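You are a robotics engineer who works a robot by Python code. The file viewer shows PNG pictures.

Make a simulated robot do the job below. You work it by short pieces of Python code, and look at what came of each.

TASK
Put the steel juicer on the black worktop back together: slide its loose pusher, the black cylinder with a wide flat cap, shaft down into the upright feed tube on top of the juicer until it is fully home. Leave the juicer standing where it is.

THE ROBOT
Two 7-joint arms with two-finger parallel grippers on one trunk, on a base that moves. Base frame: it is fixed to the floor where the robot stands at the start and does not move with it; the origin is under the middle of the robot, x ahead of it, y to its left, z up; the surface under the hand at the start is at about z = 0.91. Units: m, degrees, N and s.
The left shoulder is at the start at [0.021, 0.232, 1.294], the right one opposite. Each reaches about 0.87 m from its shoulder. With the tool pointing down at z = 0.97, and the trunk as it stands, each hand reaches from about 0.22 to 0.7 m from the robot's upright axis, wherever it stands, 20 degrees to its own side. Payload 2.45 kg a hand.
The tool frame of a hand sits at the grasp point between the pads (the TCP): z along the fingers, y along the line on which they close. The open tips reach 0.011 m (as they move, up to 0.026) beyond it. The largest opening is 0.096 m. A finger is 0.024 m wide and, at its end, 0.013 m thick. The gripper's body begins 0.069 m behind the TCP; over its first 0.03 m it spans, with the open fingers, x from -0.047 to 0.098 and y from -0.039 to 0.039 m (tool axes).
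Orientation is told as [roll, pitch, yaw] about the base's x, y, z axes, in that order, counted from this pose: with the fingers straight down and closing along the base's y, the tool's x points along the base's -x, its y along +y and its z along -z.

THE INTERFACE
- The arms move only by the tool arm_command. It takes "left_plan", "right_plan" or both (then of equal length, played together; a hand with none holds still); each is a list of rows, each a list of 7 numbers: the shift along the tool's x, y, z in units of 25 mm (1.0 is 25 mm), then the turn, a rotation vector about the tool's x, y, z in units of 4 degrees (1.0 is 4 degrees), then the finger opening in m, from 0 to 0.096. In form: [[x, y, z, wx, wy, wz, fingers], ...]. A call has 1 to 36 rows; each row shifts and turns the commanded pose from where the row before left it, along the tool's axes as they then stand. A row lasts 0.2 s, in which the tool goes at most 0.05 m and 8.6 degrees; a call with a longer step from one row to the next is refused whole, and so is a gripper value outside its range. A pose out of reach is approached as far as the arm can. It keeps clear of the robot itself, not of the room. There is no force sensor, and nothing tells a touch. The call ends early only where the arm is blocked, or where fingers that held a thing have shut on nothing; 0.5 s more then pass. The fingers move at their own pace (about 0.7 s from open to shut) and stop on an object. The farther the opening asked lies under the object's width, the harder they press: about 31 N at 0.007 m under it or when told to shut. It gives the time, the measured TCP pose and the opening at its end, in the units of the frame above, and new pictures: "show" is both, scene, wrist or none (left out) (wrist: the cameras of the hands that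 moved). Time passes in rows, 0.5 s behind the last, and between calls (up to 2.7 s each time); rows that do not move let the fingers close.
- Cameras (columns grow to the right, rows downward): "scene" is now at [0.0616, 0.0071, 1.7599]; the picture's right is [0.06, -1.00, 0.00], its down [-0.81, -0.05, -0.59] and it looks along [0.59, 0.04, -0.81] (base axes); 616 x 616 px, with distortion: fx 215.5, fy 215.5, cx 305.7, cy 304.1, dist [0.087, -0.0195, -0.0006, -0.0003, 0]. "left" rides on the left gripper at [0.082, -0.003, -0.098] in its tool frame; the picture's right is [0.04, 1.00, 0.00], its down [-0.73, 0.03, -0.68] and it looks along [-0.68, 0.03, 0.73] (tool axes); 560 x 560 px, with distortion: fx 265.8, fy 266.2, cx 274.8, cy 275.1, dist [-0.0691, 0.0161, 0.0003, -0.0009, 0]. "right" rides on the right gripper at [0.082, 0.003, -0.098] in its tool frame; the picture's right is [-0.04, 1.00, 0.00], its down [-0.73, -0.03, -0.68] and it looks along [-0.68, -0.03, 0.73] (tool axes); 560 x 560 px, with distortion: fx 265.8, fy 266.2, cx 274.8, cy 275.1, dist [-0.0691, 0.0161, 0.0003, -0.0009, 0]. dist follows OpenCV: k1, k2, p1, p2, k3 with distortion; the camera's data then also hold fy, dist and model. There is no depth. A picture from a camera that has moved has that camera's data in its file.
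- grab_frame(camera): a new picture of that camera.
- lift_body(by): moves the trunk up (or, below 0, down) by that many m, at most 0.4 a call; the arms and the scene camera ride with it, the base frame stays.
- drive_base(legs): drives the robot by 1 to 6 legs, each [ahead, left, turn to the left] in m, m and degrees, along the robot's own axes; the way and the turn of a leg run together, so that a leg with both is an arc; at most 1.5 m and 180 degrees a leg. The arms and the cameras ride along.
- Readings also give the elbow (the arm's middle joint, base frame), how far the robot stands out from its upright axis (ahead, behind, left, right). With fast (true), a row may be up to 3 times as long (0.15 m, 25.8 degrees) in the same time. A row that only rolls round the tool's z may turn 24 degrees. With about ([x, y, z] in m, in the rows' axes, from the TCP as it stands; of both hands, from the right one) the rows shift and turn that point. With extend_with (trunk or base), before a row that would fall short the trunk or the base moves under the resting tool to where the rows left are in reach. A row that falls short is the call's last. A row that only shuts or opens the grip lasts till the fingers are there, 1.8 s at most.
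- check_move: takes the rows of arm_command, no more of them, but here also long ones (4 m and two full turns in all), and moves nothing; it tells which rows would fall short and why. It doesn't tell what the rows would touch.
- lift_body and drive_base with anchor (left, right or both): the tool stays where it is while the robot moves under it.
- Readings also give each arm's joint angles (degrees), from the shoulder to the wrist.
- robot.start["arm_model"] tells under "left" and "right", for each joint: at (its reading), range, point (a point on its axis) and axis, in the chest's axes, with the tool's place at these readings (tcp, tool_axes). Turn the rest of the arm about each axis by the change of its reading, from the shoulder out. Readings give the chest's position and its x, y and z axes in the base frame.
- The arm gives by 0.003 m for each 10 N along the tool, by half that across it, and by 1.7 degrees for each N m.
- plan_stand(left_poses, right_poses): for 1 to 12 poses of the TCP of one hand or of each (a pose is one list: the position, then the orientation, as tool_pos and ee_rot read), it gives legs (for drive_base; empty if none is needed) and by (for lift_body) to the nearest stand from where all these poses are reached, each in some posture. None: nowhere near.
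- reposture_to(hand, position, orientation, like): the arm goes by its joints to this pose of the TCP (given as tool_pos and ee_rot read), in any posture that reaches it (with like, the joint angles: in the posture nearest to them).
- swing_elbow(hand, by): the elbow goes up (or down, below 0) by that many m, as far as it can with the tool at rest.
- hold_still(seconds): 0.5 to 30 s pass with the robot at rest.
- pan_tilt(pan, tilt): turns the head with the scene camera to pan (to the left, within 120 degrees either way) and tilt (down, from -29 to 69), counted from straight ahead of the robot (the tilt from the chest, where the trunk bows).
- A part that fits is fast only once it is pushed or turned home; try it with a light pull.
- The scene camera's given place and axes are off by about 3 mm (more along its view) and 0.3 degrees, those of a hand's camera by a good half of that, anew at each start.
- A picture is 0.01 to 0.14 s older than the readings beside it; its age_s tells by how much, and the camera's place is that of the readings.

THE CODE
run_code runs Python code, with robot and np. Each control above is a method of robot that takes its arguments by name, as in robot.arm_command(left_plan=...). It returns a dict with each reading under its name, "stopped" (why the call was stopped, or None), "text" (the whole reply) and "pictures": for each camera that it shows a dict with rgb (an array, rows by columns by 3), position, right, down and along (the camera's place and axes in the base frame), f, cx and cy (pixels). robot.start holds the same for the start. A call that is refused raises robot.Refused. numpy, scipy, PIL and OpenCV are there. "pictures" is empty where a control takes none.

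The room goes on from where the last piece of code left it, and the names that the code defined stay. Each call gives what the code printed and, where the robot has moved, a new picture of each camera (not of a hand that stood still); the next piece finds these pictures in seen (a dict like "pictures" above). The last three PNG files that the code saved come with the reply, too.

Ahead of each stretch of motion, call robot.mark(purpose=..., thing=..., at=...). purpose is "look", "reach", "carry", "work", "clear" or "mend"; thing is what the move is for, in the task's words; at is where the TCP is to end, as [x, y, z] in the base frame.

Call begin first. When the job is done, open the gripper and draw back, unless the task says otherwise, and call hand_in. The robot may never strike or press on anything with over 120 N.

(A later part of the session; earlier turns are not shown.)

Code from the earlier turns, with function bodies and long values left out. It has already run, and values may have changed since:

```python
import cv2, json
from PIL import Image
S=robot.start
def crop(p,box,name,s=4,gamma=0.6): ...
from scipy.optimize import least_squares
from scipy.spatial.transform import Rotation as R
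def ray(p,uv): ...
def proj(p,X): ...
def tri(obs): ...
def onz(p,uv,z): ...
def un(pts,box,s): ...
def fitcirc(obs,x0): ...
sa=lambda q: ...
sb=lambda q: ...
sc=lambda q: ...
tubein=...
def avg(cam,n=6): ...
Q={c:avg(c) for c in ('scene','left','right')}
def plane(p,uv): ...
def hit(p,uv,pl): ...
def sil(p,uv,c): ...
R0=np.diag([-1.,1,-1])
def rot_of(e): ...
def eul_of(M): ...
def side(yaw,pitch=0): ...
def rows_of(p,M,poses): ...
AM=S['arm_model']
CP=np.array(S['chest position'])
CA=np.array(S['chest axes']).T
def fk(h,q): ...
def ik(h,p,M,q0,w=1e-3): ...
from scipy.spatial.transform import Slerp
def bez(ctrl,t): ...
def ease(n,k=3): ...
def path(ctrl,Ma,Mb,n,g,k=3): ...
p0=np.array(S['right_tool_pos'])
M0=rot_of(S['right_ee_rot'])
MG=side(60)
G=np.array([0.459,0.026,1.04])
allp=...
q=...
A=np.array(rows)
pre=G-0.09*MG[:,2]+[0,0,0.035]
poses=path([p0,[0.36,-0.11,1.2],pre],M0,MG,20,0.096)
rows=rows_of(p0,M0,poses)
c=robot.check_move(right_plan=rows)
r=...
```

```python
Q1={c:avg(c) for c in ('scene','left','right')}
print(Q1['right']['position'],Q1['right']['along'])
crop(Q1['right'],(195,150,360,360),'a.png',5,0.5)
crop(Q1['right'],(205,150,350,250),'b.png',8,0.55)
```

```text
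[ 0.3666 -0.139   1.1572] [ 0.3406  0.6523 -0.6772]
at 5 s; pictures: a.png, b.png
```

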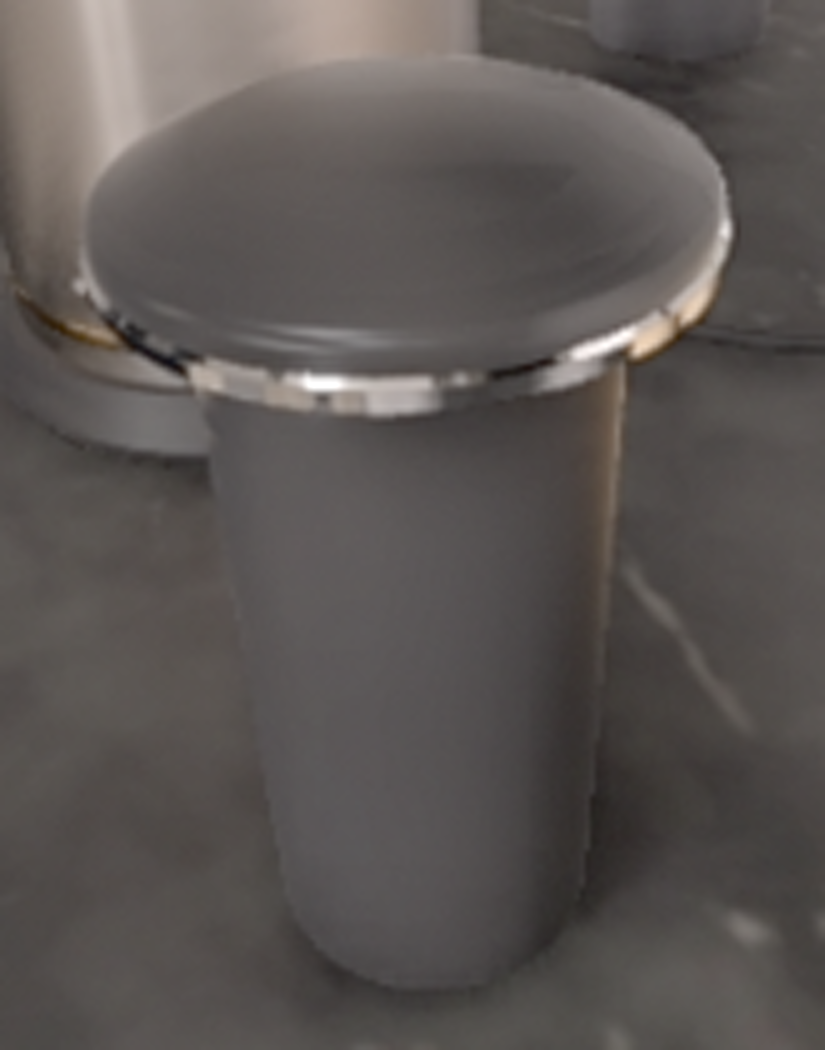

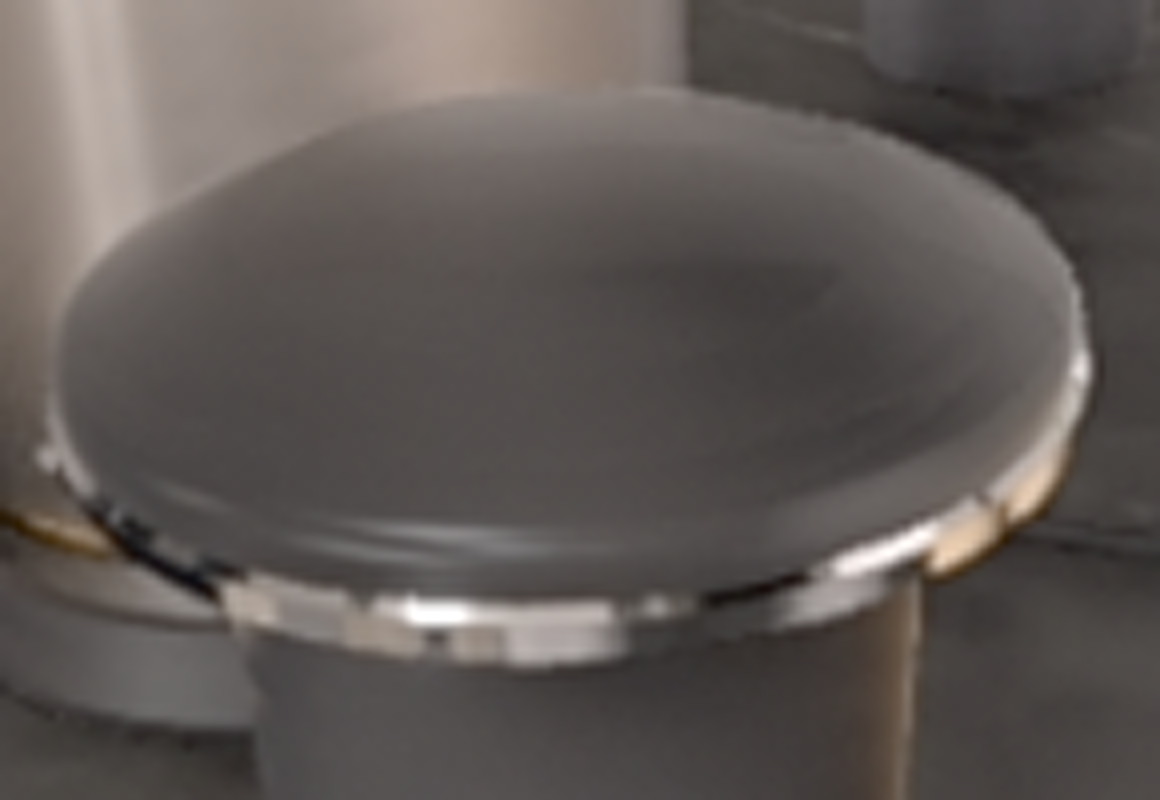

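```python
ringmid=un([(50,440),(110,520),(240,595),(420,625),(560,632),(740,612),(900,560),(1020,490),(1080,380)],(205,150),8)
ringlow=un([(110,545),(235,622),(420,657),(560,665),(740,642),(930,583),(1040,512)],(205,150),8)
ringR0=un([(180,630),(230,480),(310,395),(378,362),(520,350),(650,415),(710,525),(700,665),(600,800),(450,853),(320,833),(220,750)],(280,135),11)
ringL0=un([(200,315),(370,298),(520,365),(620,480),(680,640),(650,735),(520,812),(350,788),(230,705),(120,540)],(65,125),9)
x,res=fitcirc([(Q1['right'],ringmid),(Q['right'],ringR0)],[0.46,0.027,1.07,0.048]);print(x,res)
print(fitcirc([(Q1['right'],ringmid),(Q['right'],ringR0),(Q['left'],ringL0)],[0.46,0.027,1.07,0.048]))
for z in (1.064,1.066,1.068,1.070,1.072):
    X=onz(Q1['right'],ringlow,z);print(z,np.linalg.norm(X[:,:2]-x[:2],axis=1).round(4))
print(sil(Q1['right'],un([(205,410),(238,600),(270,800),(287,890),(626,380),(612,600),(595,790),(584,885)],(195,150),5),x[:2]))
bot=un([(300,925),(350,970),(430,993),(510,975),(565,925)],(195,150),5)
for z in (0.905,0.91,0.915,0.92):
    X=onz(Q1['right'],bot,z);print(z,np.linalg.norm(X[:,:2]-x[:2],axis=1).round(4))
```

```text
[0.4604575  0.02623575 1.06711405 0.04886818] [ 2.5  1.9  2.3  1.1  1.   0.3 -1.1 -1.9 -3.2  0.5 -1.1 -0.8 -1.2 -1.8
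 -2.  -1.7 -0.5  1.7  1.7  1.5  0.8]
(array([0.45897971, 0.02656623, 1.06715429, 0.04901499]), array([ 0.9,  0.3,  1.1,  0.2,  0.4,  0.1, -0.9, -1.2, -2. ,  0.8, -1.7,
       -1.9, -2.6, -3.5, -3.4, -2.6, -0.6,  2.6,  3. ,  2.8,  1.7,  2.4,
        4. ,  4.5,  1.5, -0.1, -2.5, -3. , -0.5, -0.4,  0.8]))
1.064 [0.0507 0.051  0.0498 0.0497 0.0486 0.0481 0.0477]
1.066 [0.052  0.0532 0.0526 0.0527 0.0516 0.0505 0.0493]
1.068 [0.0535 0.0556 0.0555 0.0557 0.0545 0.0529 0.0511]
1.07 [0.0551 0.058  0.0584 0.0587 0.0575 0.0555 0.053 ]
1.072 [0.057  0.0606 0.0613 0.0617 0.0605 0.0582 0.0551]
[[-0.0368, 1.0385], [-0.0367, 0.9972], [-0.0373, 0.9407], [-0.037, 0.9086], [0.0329, 1.0399], [0.0334, 0.9925], [0.0332, 0.9383], [0.0325, 0.9044]]
0.905 [0.0363 0.0344 0.0333 0.0322 0.0314]
0.91 [0.0372 0.0367 0.0364 0.035  0.0329]
0.915 [0.0385 0.0391 0.0395 0.0379 0.0348]
0.92 [0.04   0.0417 0.0426 0.0408 0.0368]
at 5 s; pictures: none, as the robot has not moved
```

```python
def meas(r): return np.array(r['right_tool_pos']),rot_of(r['right_ee_rot'])
pm,Mm=meas(r);print(R.from_matrix(MG.T@Mm).as_rotvec(degrees=True))
G=np.array([0.4587,0.0272,1.046])
poses=path([pm,G-0.07*MG[:,2],G-0.04*MG[:,2],G],MG,MG,7,0.096,2)+[(G,MG,0.06)]
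robot.mark(purpose='reach',thing='pusher',at=G.tolist())
r=robot.arm_command(right_plan=rows_of(pm,MG,poses));print(r['text'])
pm,Mm=meas(r);print(R.from_matrix(MG.T@Mm).as_rotvec(degrees=True))
```

```text
[-1.03981581e-14  6.11943345e-02  3.95291353e-01]
t: 7.7
left_tool_pos: [0.3506, 0.2888, 1.3682]
left_ee_rot: [-0.1, 0.2, 0.1]
left_gripper_width: 0.0962
left_joint angles: [-12.1, 131.4, 41.1, 108.7, 135.8, -95.4, 41.0]
left_elbow: [0.0959, 0.4771, 1.5269]
right_tool_pos: [0.4598, 0.0278, 1.0467]
right_ee_rot: [-89.9, 89.5, 150.0]
right_gripper_width: 0.0688
right_joint angles: [34.6, 39.0, -66.1, 112.2, -32.9, -3.7, -100.3]
right_elbow: [0.1908, -0.4276, 1.0667]
right joints allow a turn about the tool's z of: [360.0, -130.0]
trunk travel left (down, up): [-0.461, 0.106]
robot x, y, heading: [-0.0006, -0.0026, 0.2]
stands out: [0.509, 0.276, 0.56, 0.5]
chest position: [0.0054, 0.0001, 1.2923]
chest axes: [[1.0, 0.0, -0.0083], [0.0, 1.0, -0.0009], [0.0083, 0.0009, 1.0]]
head pan, tilt: [3.6, 53.7]
[-9.99993654e-02 -4.36332313e-04  4.99999873e-01]
at 8 s; pictures: scene, right
```

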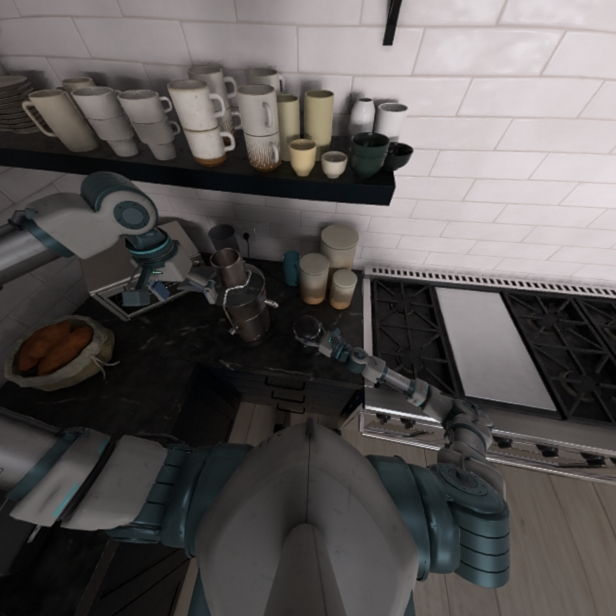

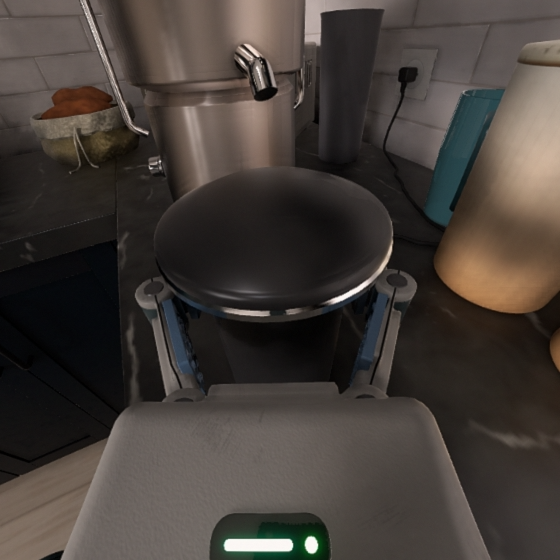

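```python
Q2={c:avg(c) for c in ('scene','left','right')};T2=meas(r)
W1=np.array([0.468,0.055,1.31])
poses=path([pm,pm+[0,0,0.15],W1],MG,MG,10,0.06,3)
robot.mark(purpose='carry',thing='pusher',at=[0.540,0.278,1.465])
r=robot.arm_command(right_plan=rows_of(pm,MG,poses));print(r['text'])
pm,Mm=meas(r);print(R.from_matrix(MG.T@Mm).as_rotvec(degrees=True))
Q3={c:avg(c) for c in ('scene','left','right')};T3=meas(r)
crop(Q3['right'],(170,110,310,210),'a.png',8,0.8)
crop(Q3['left'],(205,270,305,385),'b.png',9,0.8)
crop(Q3['scene'],(200,238,260,298),'c.png',16,0.7)
```

```text
t: 10.7
left_tool_pos: [0.3507, 0.289, 1.3682]
left_ee_rot: [-0.1, 0.2, 0.1]
left_gripper_width: 0.0962
left_joint angles: [-12.1, 131.3, 41.1, 108.9, 135.8, -95.3, 41.1]
left_elbow: [0.0945, 0.4779, 1.523]
right_tool_pos: [0.4681, 0.0535, 1.3109]
right_ee_rot: [-134.2, 89.8, 105.6]
right_gripper_width: 0.0683
right_joint angles: [89.8, 41.7, -86.1, 125.8, 8.0, -24.4, -97.0]
right_elbow: [0.2977, -0.437, 1.296]
right joints allow a turn about the tool's z of: [310.0, -160.0]
trunk travel left (down, up): [-0.461, 0.106]
robot x, y, heading: [-0.0006, -0.0026, 0.2]
stands out: [0.518, 0.276, 0.561, 0.502]
chest position: [0.0053, 0.0023, 1.2927]
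chest axes: [[1.0, 0.0, -0.0086], [0.0, 1.0, -0.001], [0.0086, 0.001, 1.0]]
head pan, tilt: [3.6, 53.7]
[-0.1999998   0.13968313  0.14313862]
at 11 s; pictures: scene, right, a.png, b.png, c.png
```

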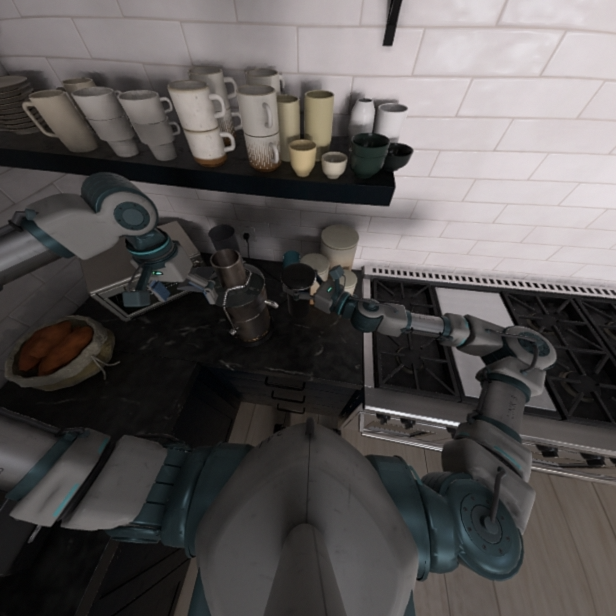

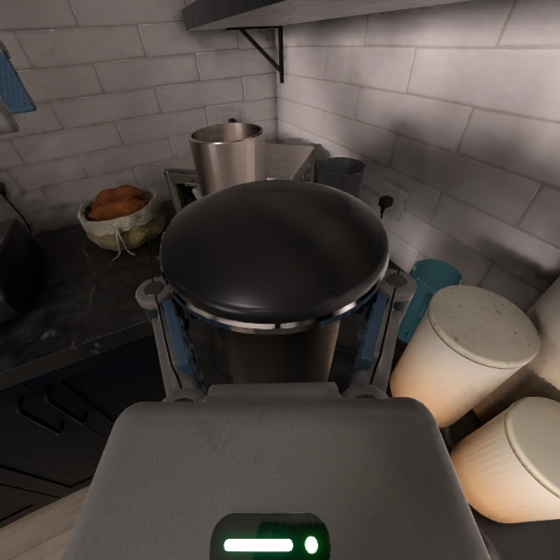

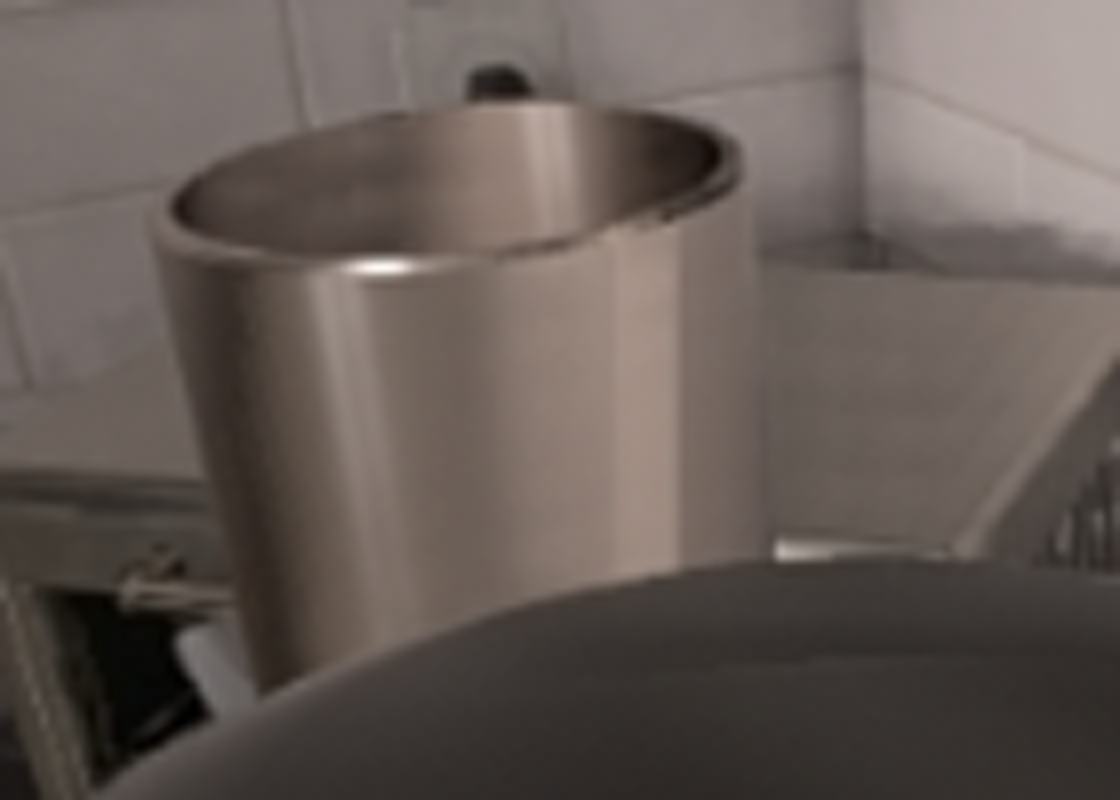

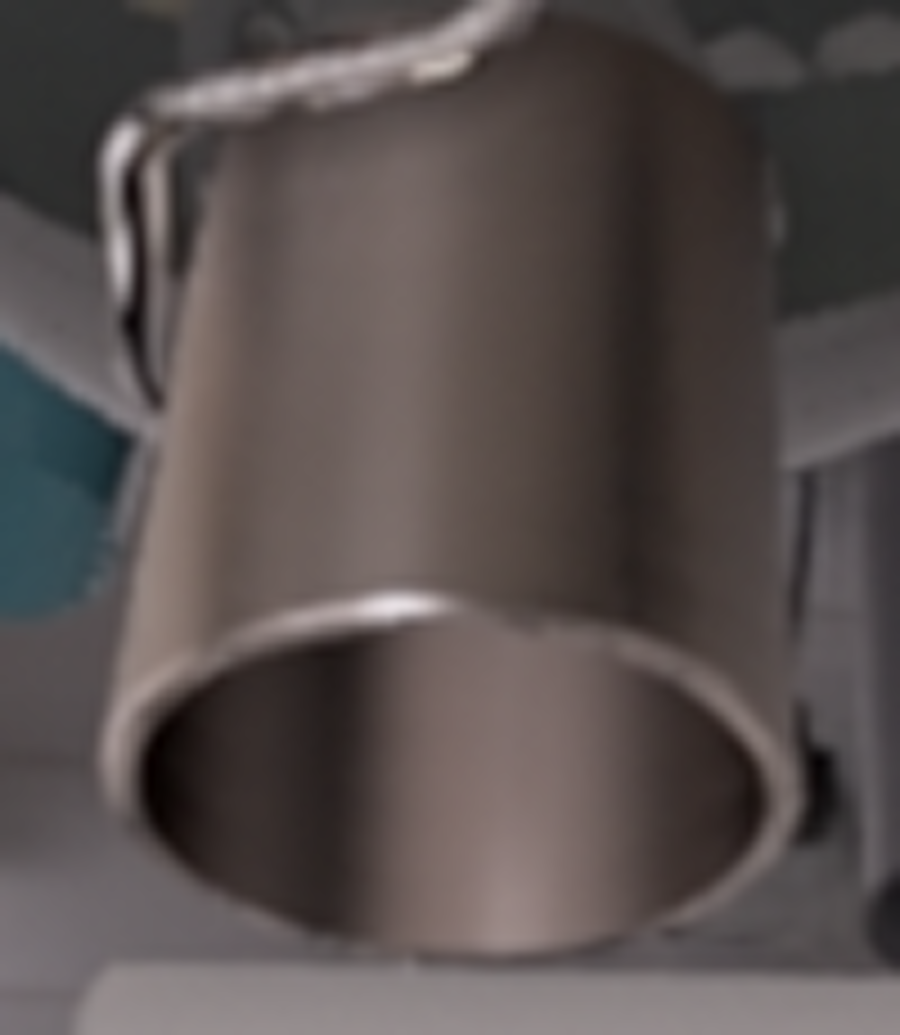

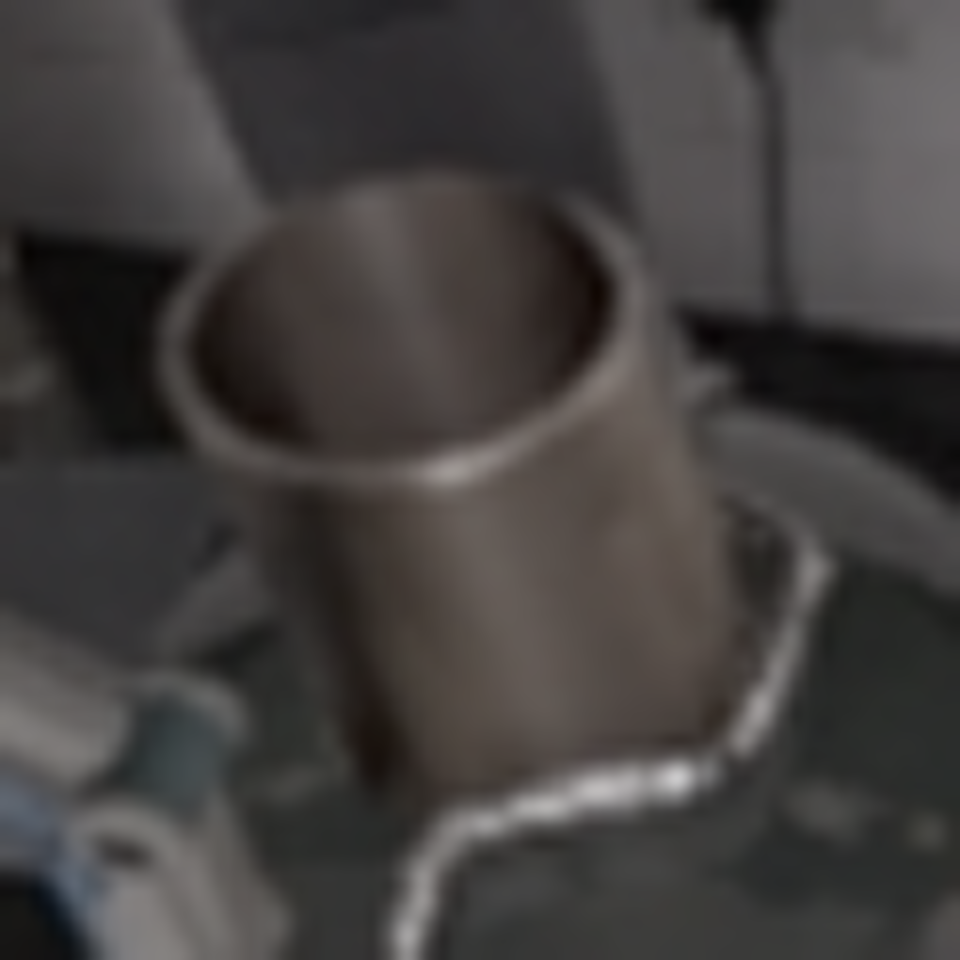

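```python
crop(Q2['right'],(130,155,425,400),'a.png',4,0.5)
crop(Q3['right'],(130,155,425,400),'b.png',4,0.5)
crop(Q3['left'],(0,170,200,400),'c.png',5,0.5)
```

```text
at 11 s; pictures: a.png, b.png, c.png
```

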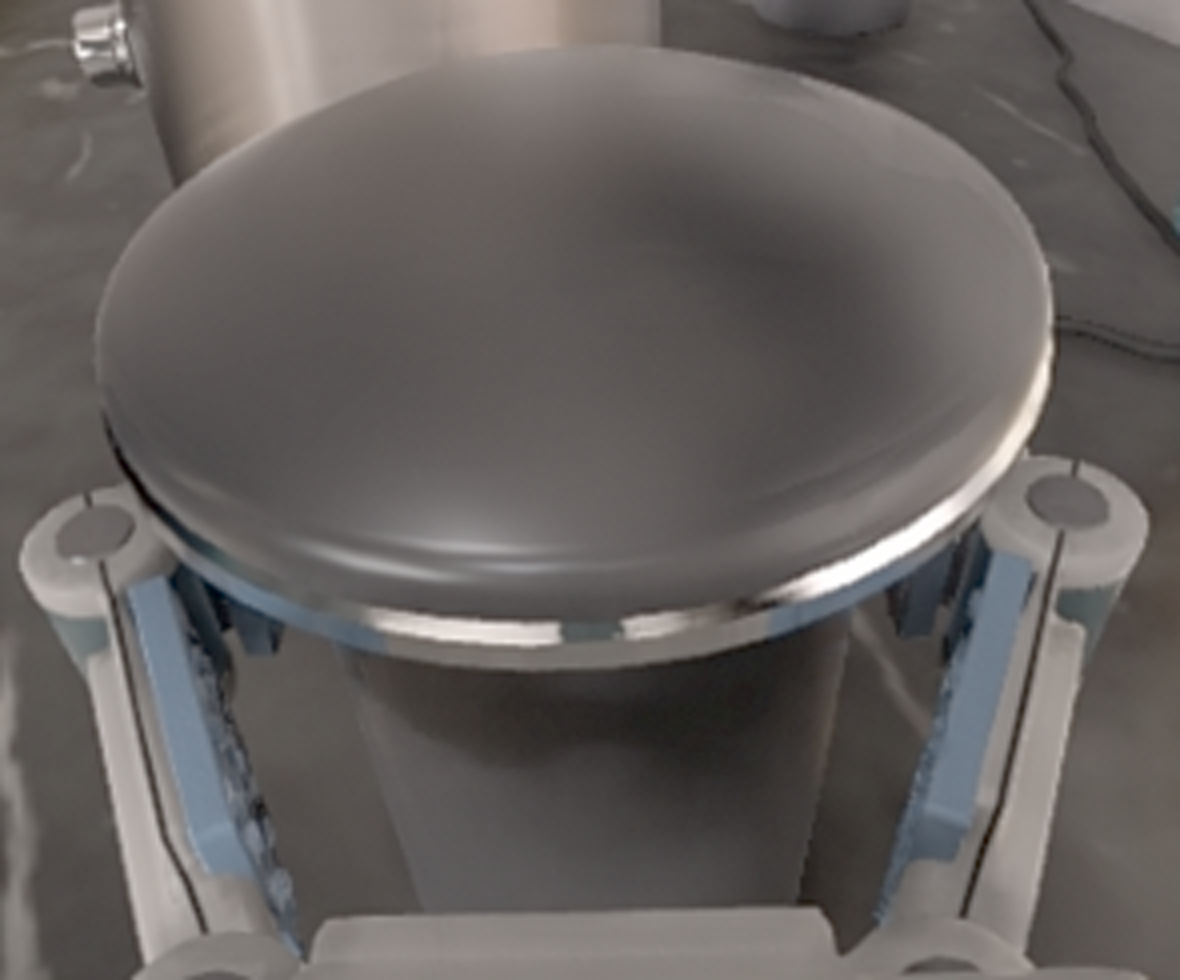

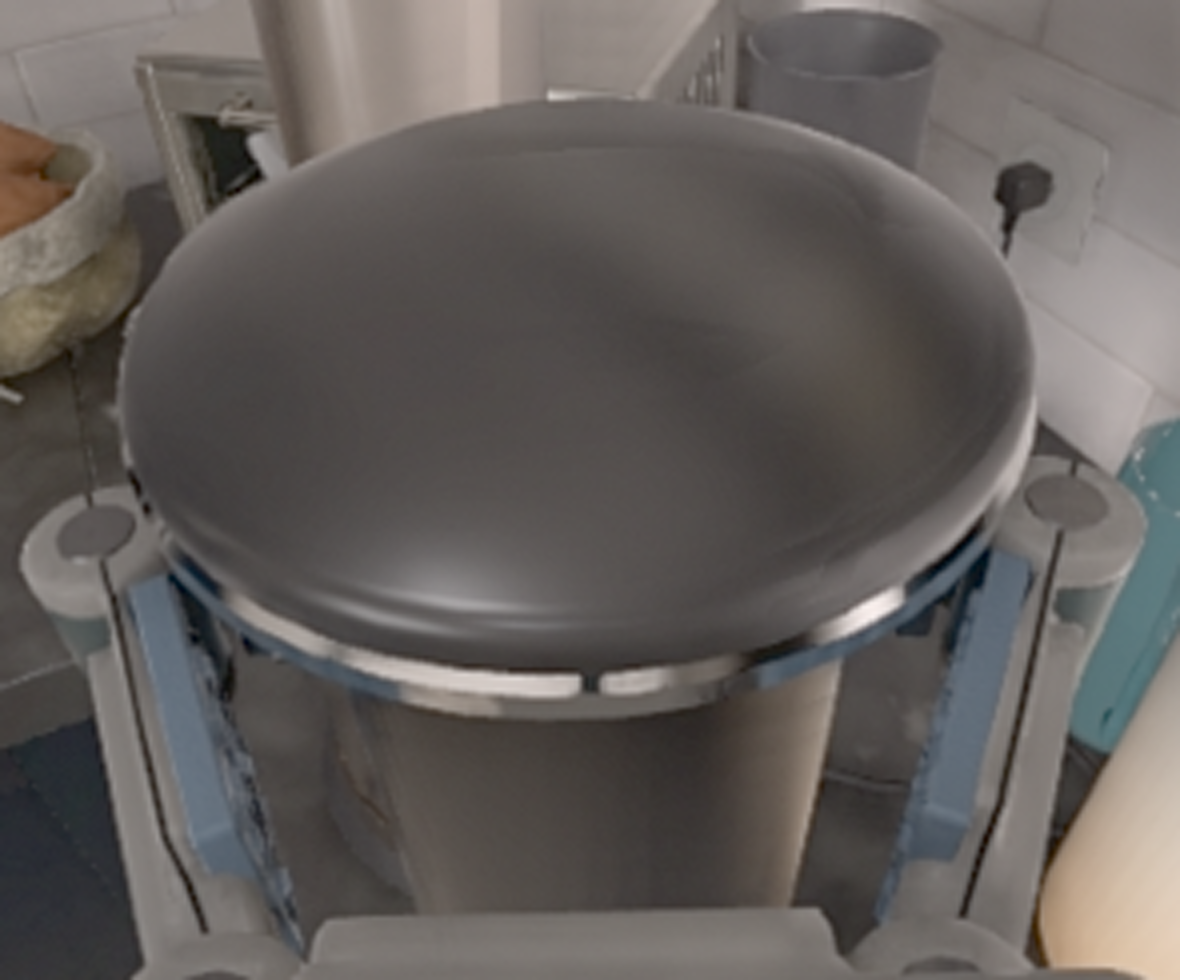

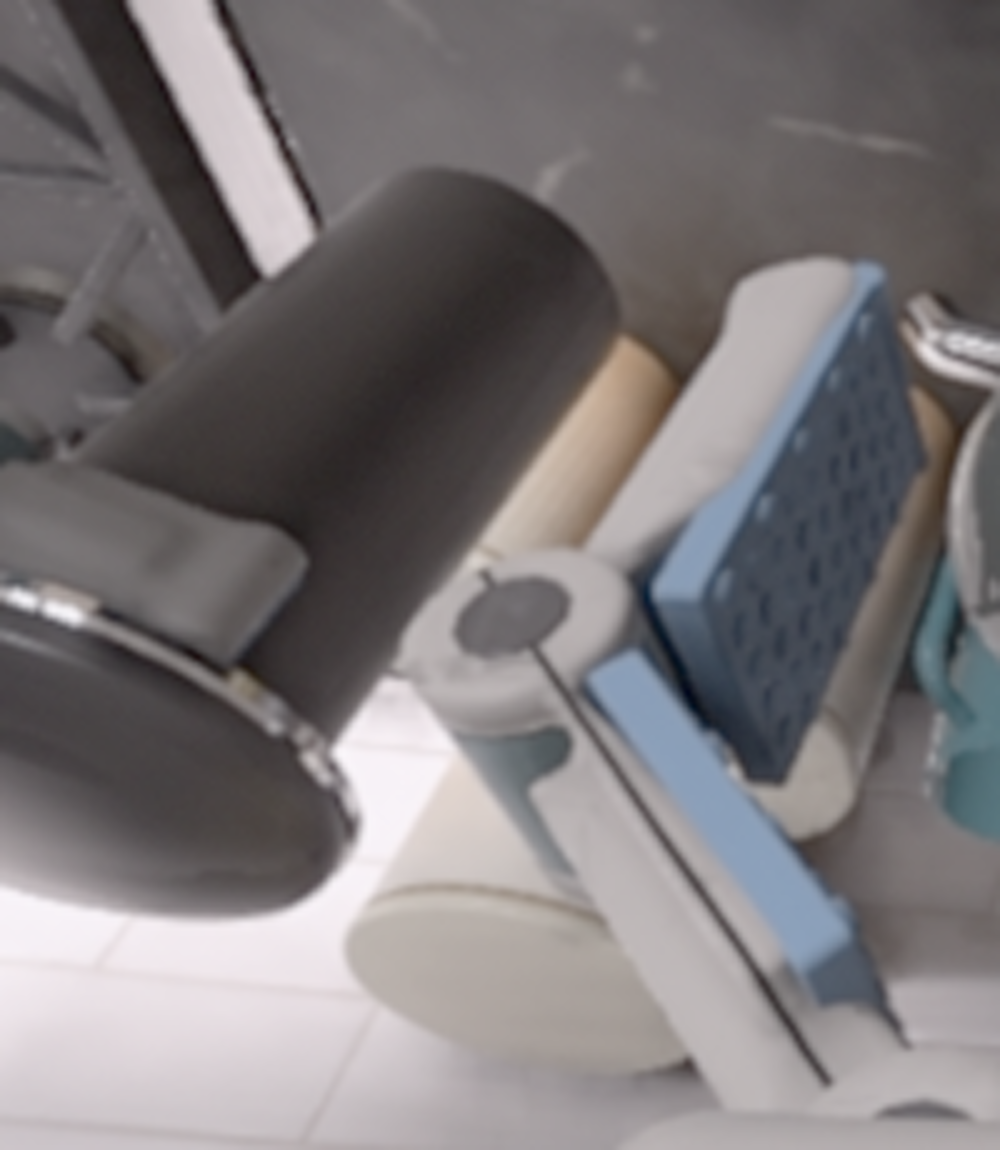

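```python
low2=un([(150,535),(230,603),(330,643),(450,666),(560,671),(680,660),(780,636),(880,592),(970,525),(1035,430)],(130,155),4)
low3=un([(170,577),(250,645),(340,685),(450,712),(570,720),(680,711),(770,686),(870,642),(960,577),(1020,480)],(130,155),4)
def circ_at(p,uv,z):
    X=onz(p,uv,z);s=least_squares(lambda x:np.linalg.norm(X[:,:2]-x[:2],axis=1)-x[2],[*(X[:,:2].mean(0)+0.02*p['along'][:2]),0.04]);return s.x,np.abs(s.fun).max()
for nm,Qi,Ti,lo in (('grasp',Q2,T2,low2),('now',Q3,T3,low3)):
    for dz in (0.010,0.012,0.014,0.016,0.018,0.020):
        x,e=circ_at(Qi['right'],lo,Ti[0][2]+dz);print(nm,dz,(MG.T@(np.r_[x[:2],Ti[0][2]+dz]-Ti[0])).round(4),round(x[2],4),round(e,4))
s2=un([(345,660),(385,785),(420,900),(848,630),(825,770),(800,895)],(130,155),4)
s3=un([(365,705),(400,815),(428,905),(839,665),(817,785),(793,900)],(130,155),4)
print(sil(Q2['right'],s2,T2[0][:2]));print(sil(Q3['right'],s3,T3[0][:2]))
sL=un([(95,440),(200,342),(290,257),(380,187),(610,352),(540,452),(460,563),(345,725)],(0,170),5)
print(sil(Q3['left'],sL,T3[0][:2]))
bL=un([(420,168),(490,178),(560,222),(605,275),(620,320)],(0,170),5)
for dz in (-0.135,-0.14,-0.145,-0.15):
    X=onz(Q3['left'],bL,T3[0][2]+dz);print(dz,np.linalg.norm(X[:,:2]-T3[0][:2],axis=1).round(4))
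# tube
tR=un([(172,208),(215,238),(300,255),(440,254),(560,238),(660,205),(722,158),(690,124),(600,106),(400,113),(300,137),(215,172)],(170,110),8)
tL=un([(143,775),(175,712),(260,657),(350,628),(650,670),(725,725),(765,805),(735,868),(640,925),(500,950),(330,930),(200,868)],(205,270),9)
tS=un([(190,345),(240,425),(340,458),(450,450),(560,390),(615,295),(560,215),(450,185),(300,220),(220,280)],(200,238),16)
print(fitcirc([(Q3['right'],tR),(Q3['left'],tL)],[0.54,0.28,1.31,0.04]))
print(fitcirc([(Q3['right'],tR),tubein[0]],[0.54,0.28,1.31,0.04]))
for z in (1.308,1.31,1.312,1.314):
    print(z,[circ_at(p,u,z)[0].round(4) for p,u in ((Q3['right'],tR),(Q3['left'],tL),(Q3['scene'],tS),tubein[0])])
print(sil(Q3['right'],un([(152,240),(200,450),(250,660),(748,190),(762,350),(777,545)],(170,110),8),(0.54,0.277)))
print(sil(Q3['left'],un([(103,750),(150,500),(200,230),(800,770),(785,480),(775,280)],(205,270),9),(0.54,0.277)))
```

```text
grasp 0.01 [ 0.01   -0.0035  0.0103] 0.055 0.0002
grasp 0.012 [ 0.012  -0.0034  0.0072] 0.0534 0.0002
grasp 0.014 [ 0.014  -0.0032  0.0042] 0.0519 0.0002
grasp 0.016 [ 0.016  -0.0031  0.0011] 0.0503 0.0002
grasp 0.018 [ 0.018  -0.0029 -0.002 ] 0.0488 0.0002
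grasp 0.02 [ 0.02   -0.0028 -0.005 ] 0.0472 0.0002
now 0.01 [ 0.01   -0.0015 -0.0003] 0.0491 0.0002
now 0.012 [ 0.012  -0.0014 -0.003 ] 0.0477 0.0002
now 0.014 [ 0.014  -0.0013 -0.0058] 0.0463 0.0002
now 0.016 [ 0.016  -0.0012 -0.0086] 0.0449 0.0002
now 0.018 [ 0.018  -0.0011 -0.0114] 0.0435 0.0002
now 0.02 [ 0.02   -0.001  -0.0142] 0.0421 0.0002
[[-0.0367, 1.0203], [-0.0368, 0.9904], [-0.0373, 0.9541], [0.033, 1.0187], [0.0337, 0.9861], [0.0339, 0.9454]]
[[-0.0343, 1.2725], [-0.0341, 1.2435], [-0.034, 1.2128], [0.0339, 1.2765], [0.0344, 1.2473], [0.0346, 1.2096]]
[[0.0368, 1.2663], [0.0371, 1.2325], [0.0377, 1.1982], [0.0361, 1.1614], [-0.0318, 1.1607], [-0.0322, 1.2049], [-0.0319, 1.2463], [-0.0317, 1.2954]]
-0.135 [0.0436 0.0461 0.045  0.0429 0.04  ]
-0.14 [0.0407 0.042  0.0405 0.0388 0.0368]
-0.145 [0.0381 0.0381 0.036  0.0349 0.0341]
-0.15 [0.036  0.0342 0.0315 0.0311 0.0318]
(array([0.53259461, 0.27452149, 1.31472894, 0.03819309]), array([ 0.4, -0.3,  0.7,  1.1,  1.3, -0.8, -0.5,  0.4,  1.6,  2.3, -0.6,
       -1.7, -0.2, -0.4, -0. ,  1.1, -0.3, -1.1, -0.4, -0.2,  0. , -0.1,
       -1. , -1.2]))
(array([0.53555179, 0.27729984, 1.31403915, 0.03843038]), array([ 2.3,  1.7,  2.3,  2.1,  1.5, -1.5, -2.1, -1.4,  0.1,  2.1,  0.1,
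       -0.1,  0.5, -2.6, -5.4,  2.6, -2.1]))
1.308 [array([0.5428, 0.3016, 0.0419]), array([0.5441, 0.2741, 0.0396]), array([0.5511, 0.2826, 0.0379]), array([0.5468, 0.2855, 0.0383])]
1.31 [array([0.5399, 0.2936, 0.0409]), array([0.5406, 0.2742, 0.0391]), array([0.5489, 0.2814, 0.0378]), array([0.5443, 0.2828, 0.038 ])]
1.312 [array([0.5369, 0.2855, 0.0399]), array([0.5371, 0.2744, 0.0386]), array([0.5467, 0.2802, 0.0376]), array([0.5419, 0.2802, 0.0377])]
1.314 [array([0.534 , 0.2775, 0.0389]), array([0.5336, 0.2745, 0.0381]), array([0.5446, 0.279 , 0.0374]), array([0.5394, 0.2775, 0.0374])]
[[-0.0488, 1.3106], [-0.0488, 1.2813], [-0.0486, 1.2482], [0.0355, 1.3088], [0.0361, 1.2863], [0.0365, 1.2561]]
[[0.047, 1.3098], [0.0467, 1.2719], [0.0464, 1.2224], [-0.0406, 1.3075], [-0.0408, 1.2624], [-0.041, 1.2253]]
at 11 s; pictures: none, as the robot has not moved
```

```python
H=np.array([0.534,0.277,1.468])
poses=path([pm,[0.475,0.08,1.49],[0.534,0.277,1.53],H],MG,MG,16,0.06,4)
for p,_,_ in poses: print(round(np.linalg.norm(p[:2]-H[:2]),3),round(p[2]-0.145,3),end=' | ')
rows=rows_of(pm,MG,poses)
c=robot.check_move(right_plan=rows);print(c['text'])
ok=all(p[2]-0.145>1.321 for p,_,_ in poses if np.linalg.norm(p[:2]-H[:2])<0.105)
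if ok and c['text']=='every row is in reach':
    robot.mark(purpose='carry',thing='pusher',at=H.tolist())
    r=robot.arm_command(right_plan=rows);print(r['text'])
    pm,Mm=meas(r);print(R.from_matrix(MG.T@Mm).as_rotvec(degrees=True))
    Q4={c:avg(c) for c in ('scene','left','right')};T4=meas(r)
    crop(Q4['right'],(130,155,425,400),'a.png',4,0.5)
    crop(Q4['left'],(205,290,305,390),'b.png',10,0.6)
    crop(Q4['scene'],(180,190,270,298),'c.png',10,0.55)
```

```text
0.231 1.176 | 0.227 1.196 | 0.217 1.222 | 0.2 1.254 | 0.18 1.281 | 0.156 1.303 | 0.132 1.321 | 0.106 1.335 | 0.081 1.344 | 0.058 1.349 | 0.037 1.35 | 0.02 1.347 | 0.008 1.34 | 0.002 1.333 | 0.0 1.326 | 0.0 1.323 | every row is in reach
t: 14.4
left_tool_pos: [0.3507, 0.2891, 1.3681]
left_ee_rot: [-0.1, 0.2, 0.1]
left_gripper_width: 0.0962
left_joint angles: [-12.0, 131.7, 41.3, 108.8, 136.1, -95.4, 41.3]
left_elbow: [0.095, 0.4737, 1.5229]
right_tool_pos: [0.5342, 0.2765, 1.4672]
right_ee_rot: [-131.4, 89.8, 108.5]
right_gripper_width: 0.0683
right_joint angles: [115.9, 1.1, -92.4, 79.0, 33.7, -18.3, -98.8]
right_elbow: [0.3325, -0.2097, 1.4392]
right joints allow a turn about the tool's z of: [340.0, -210.0]
trunk travel left (down, up): [-0.461, 0.106]
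robot x, y, heading: [-0.0006, -0.0026, 0.2]
stands out: [0.584, 0.276, 0.562, 0.287]
chest position: [0.0071, 0.0029, 1.2915]
chest axes: [[1.0, 0.0, -0.0091], [0.0, 1.0, -0.0027], [0.0091, 0.0027, 1.0]]
head pan, tilt: [3.6, 53.7]
[-0.0999999   0.13239326  0.14990676]
at 14 s; pictures: scene, right, a.png, b.png, c.png
```

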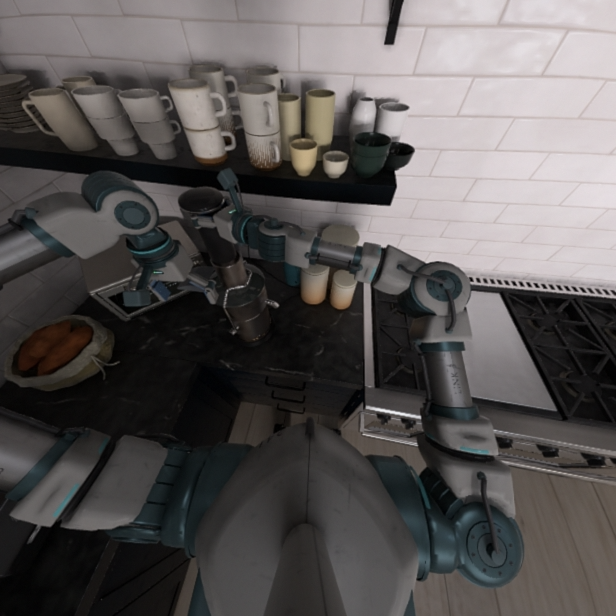

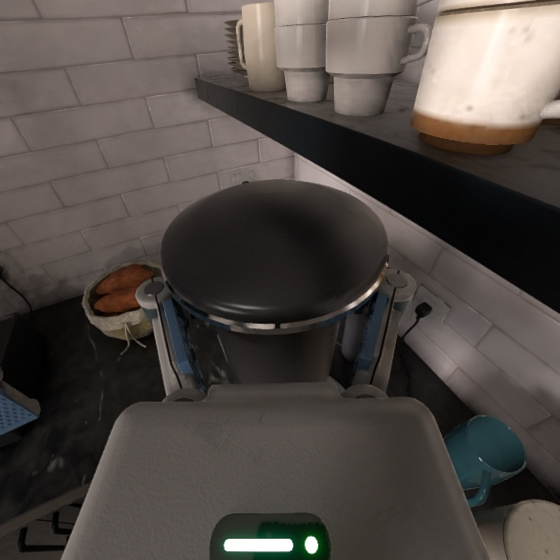

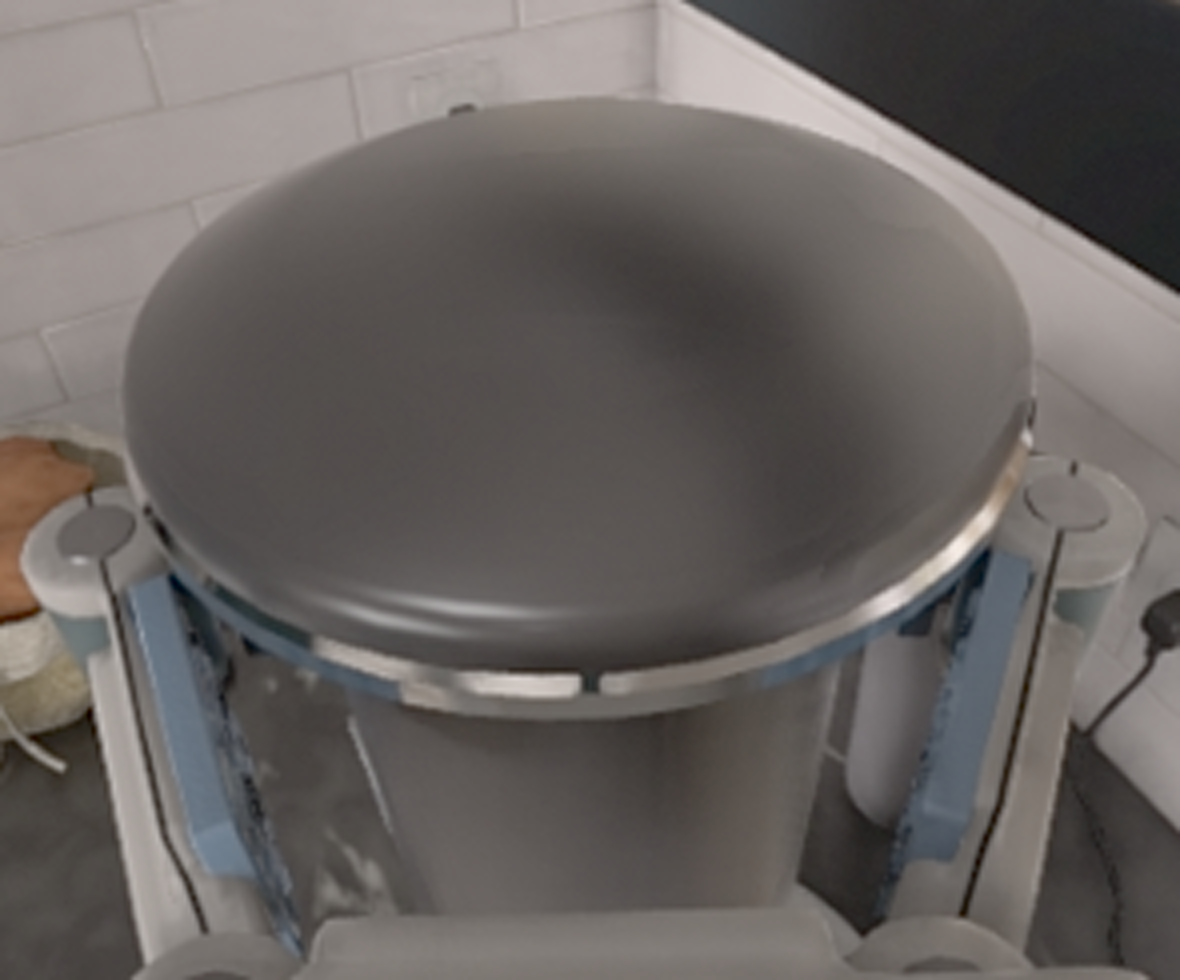

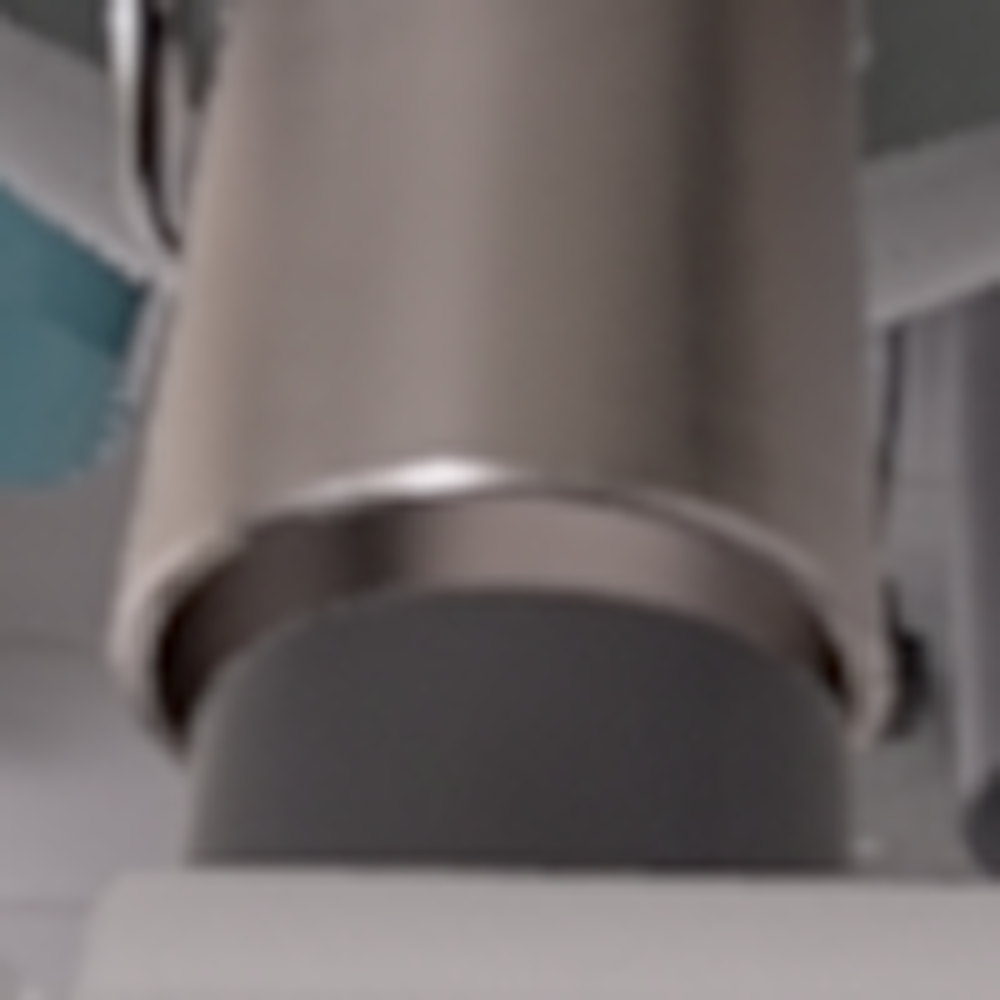

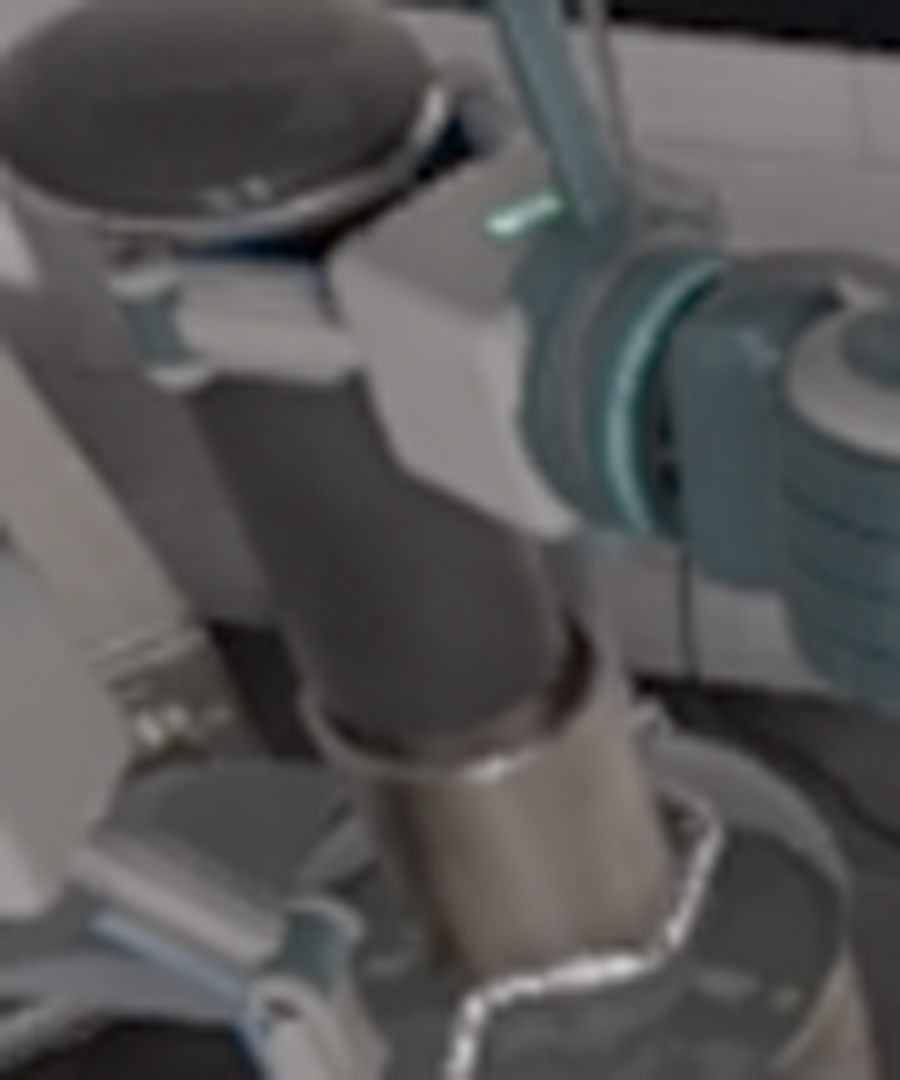

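```python
from scipy.ndimage import map_coordinates
def rect(p,c,zs,us):
    v=np.array(c)-p['position'][:2];v/=np.linalg.norm(v);l=np.array([-v[1],v[0]])
    U,Z=np.meshgrid(us,zs);X=np.stack([c[0]+U*l[0],c[1]+U*l[1],Z],-1).reshape(-1,3)
    uv=proj(p,X);im=np.stack([map_coordinates(p['rgb'][...,k].astype(float),[uv[:,1],uv[:,0]],order=3) for k in range(3)],-1)
    return im.reshape(len(zs),len(us),3),l
def showrect(p,c,z1,z0,name,g=0.5,step=0.0002):
    us=np.arange(0.07,-0.07001,-step);zs=np.arange(z1,z0,-step)
    im,l=rect(p,c,zs,us);im=(np.clip(im/255,0,1)**g*255).astype(np.uint8).copy()
    for u,col in ((0.035,(0,255,0)),(-0.035,(0,255,0)),(0.0425,(255,0,0)),(-0.0425,(255,0,0))):
        im[::8,np.argmin(abs(us-u))]=col;im[1::8,np.argmin(abs(us-u))]=col
    for z in np.arange(np.ceil(z0*100)/100,z1,0.01):
        i=int((z1-z)/step);cv2.line(im,(0,i),(20,i),(255,255,0));cv2.putText(im,'%.2f'%z,(22,i+4),0,0.4,(255,255,0))
    Image.fromarray(im).save(name);return l
C=(0.533,0.275)
print(showrect(Q4['scene'],C,1.46,1.22,'a.png'),showrect(Q4['left'],C,1.36,1.22,'b.png'))
print(sil(Q4['left'],un([(108,650),(160,370),(215,100),(893,680),(872,330),(858,100),(186,790),(182,850),(852,780),(853,850)],(205,290),10),C))
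us=np.arange(0.06,-0.0601,-0.001)
for za,zb in ((1.36,1.40),(1.325,1.35),(1.27,1.29),(1.24,1.26)):
    im,_=rect(Q4['scene'],C,np.arange(za,zb,0.001),us);pr=im.mean(0).mean(1);gr=np.gradient(pr)
    print(za,zb,[(round(us[i]*1000),round(gr[i],1)) for i in range(1,len(us)-1) if abs(gr[i])>abs(gr[i-1]) and abs(gr[i])>=abs(gr[i+1]) and abs(gr[i])>0.5])
```

```text
[-0.49184359  0.87068357] [0.03834649 0.9992645 ]
[[0.0439, 1.3156], [0.0437, 1.2787], [0.0429, 1.2359], [-0.0422, 1.3147], [-0.042, 1.2672], [-0.0419, 1.2296], [0.0335, 1.3297], [0.033, 1.3363], [-0.0372, 1.3259], [-0.037, 1.3338]]
1.36 1.4 [(58, np.float64(-7.0)), (49, np.float64(0.6)), (35, np.float64(-3.0)), (-9, np.float64(3.4)), (-16, np.float64(1.7)), (-24, np.float64(2.2)), (-35, np.float64(3.7)), (-41, np.float64(-9.4)), (-53, np.float64(0.9)), (-56, np.float64(-1.3))]
1.325 1.35 [(57, np.float64(-3.1)), (55, np.float64(-3.1)), (39, np.float64(2.7)), (33, np.float64(-1.7)), (-30, np.float64(2.4)), (-35, np.float64(-3.5)), (-40, np.float64(3.1)), (-45, np.float64(2.6))]
1.27 1.29 [(55, np.float64(0.9)), (45, np.float64(0.5)), (38, np.float64(-2.5)), (24, np.float64(2.2)), (14, np.float64(2.2)), (5, np.float64(3.8)), (-4, np.float64(-3.8)), (-14, np.float64(-1.2)), (-35, np.float64(1.7)), (-43, np.float64(-4.5)), (-51, np.float64(0.9)), (-56, np.float64(-5.8))]
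1.24 1.26 [(54, np.float64(-6.9)), (42, np.float64(0.7)), (36, np.float64(-1.3)), (25, np.float64(2.4)), (6, np.float64(2.2)), (-6, np.float64(-1.0)), (-13, np.float64(-0.5)), (-25, np.float64(1.3)), (-34, np.float64(0.8)), (-43, np.float64(-7.5)), (-50, np.float64(4.4)), (-55, np.float64(2.3))]
at 14 s; pictures: a.png, b.png
```

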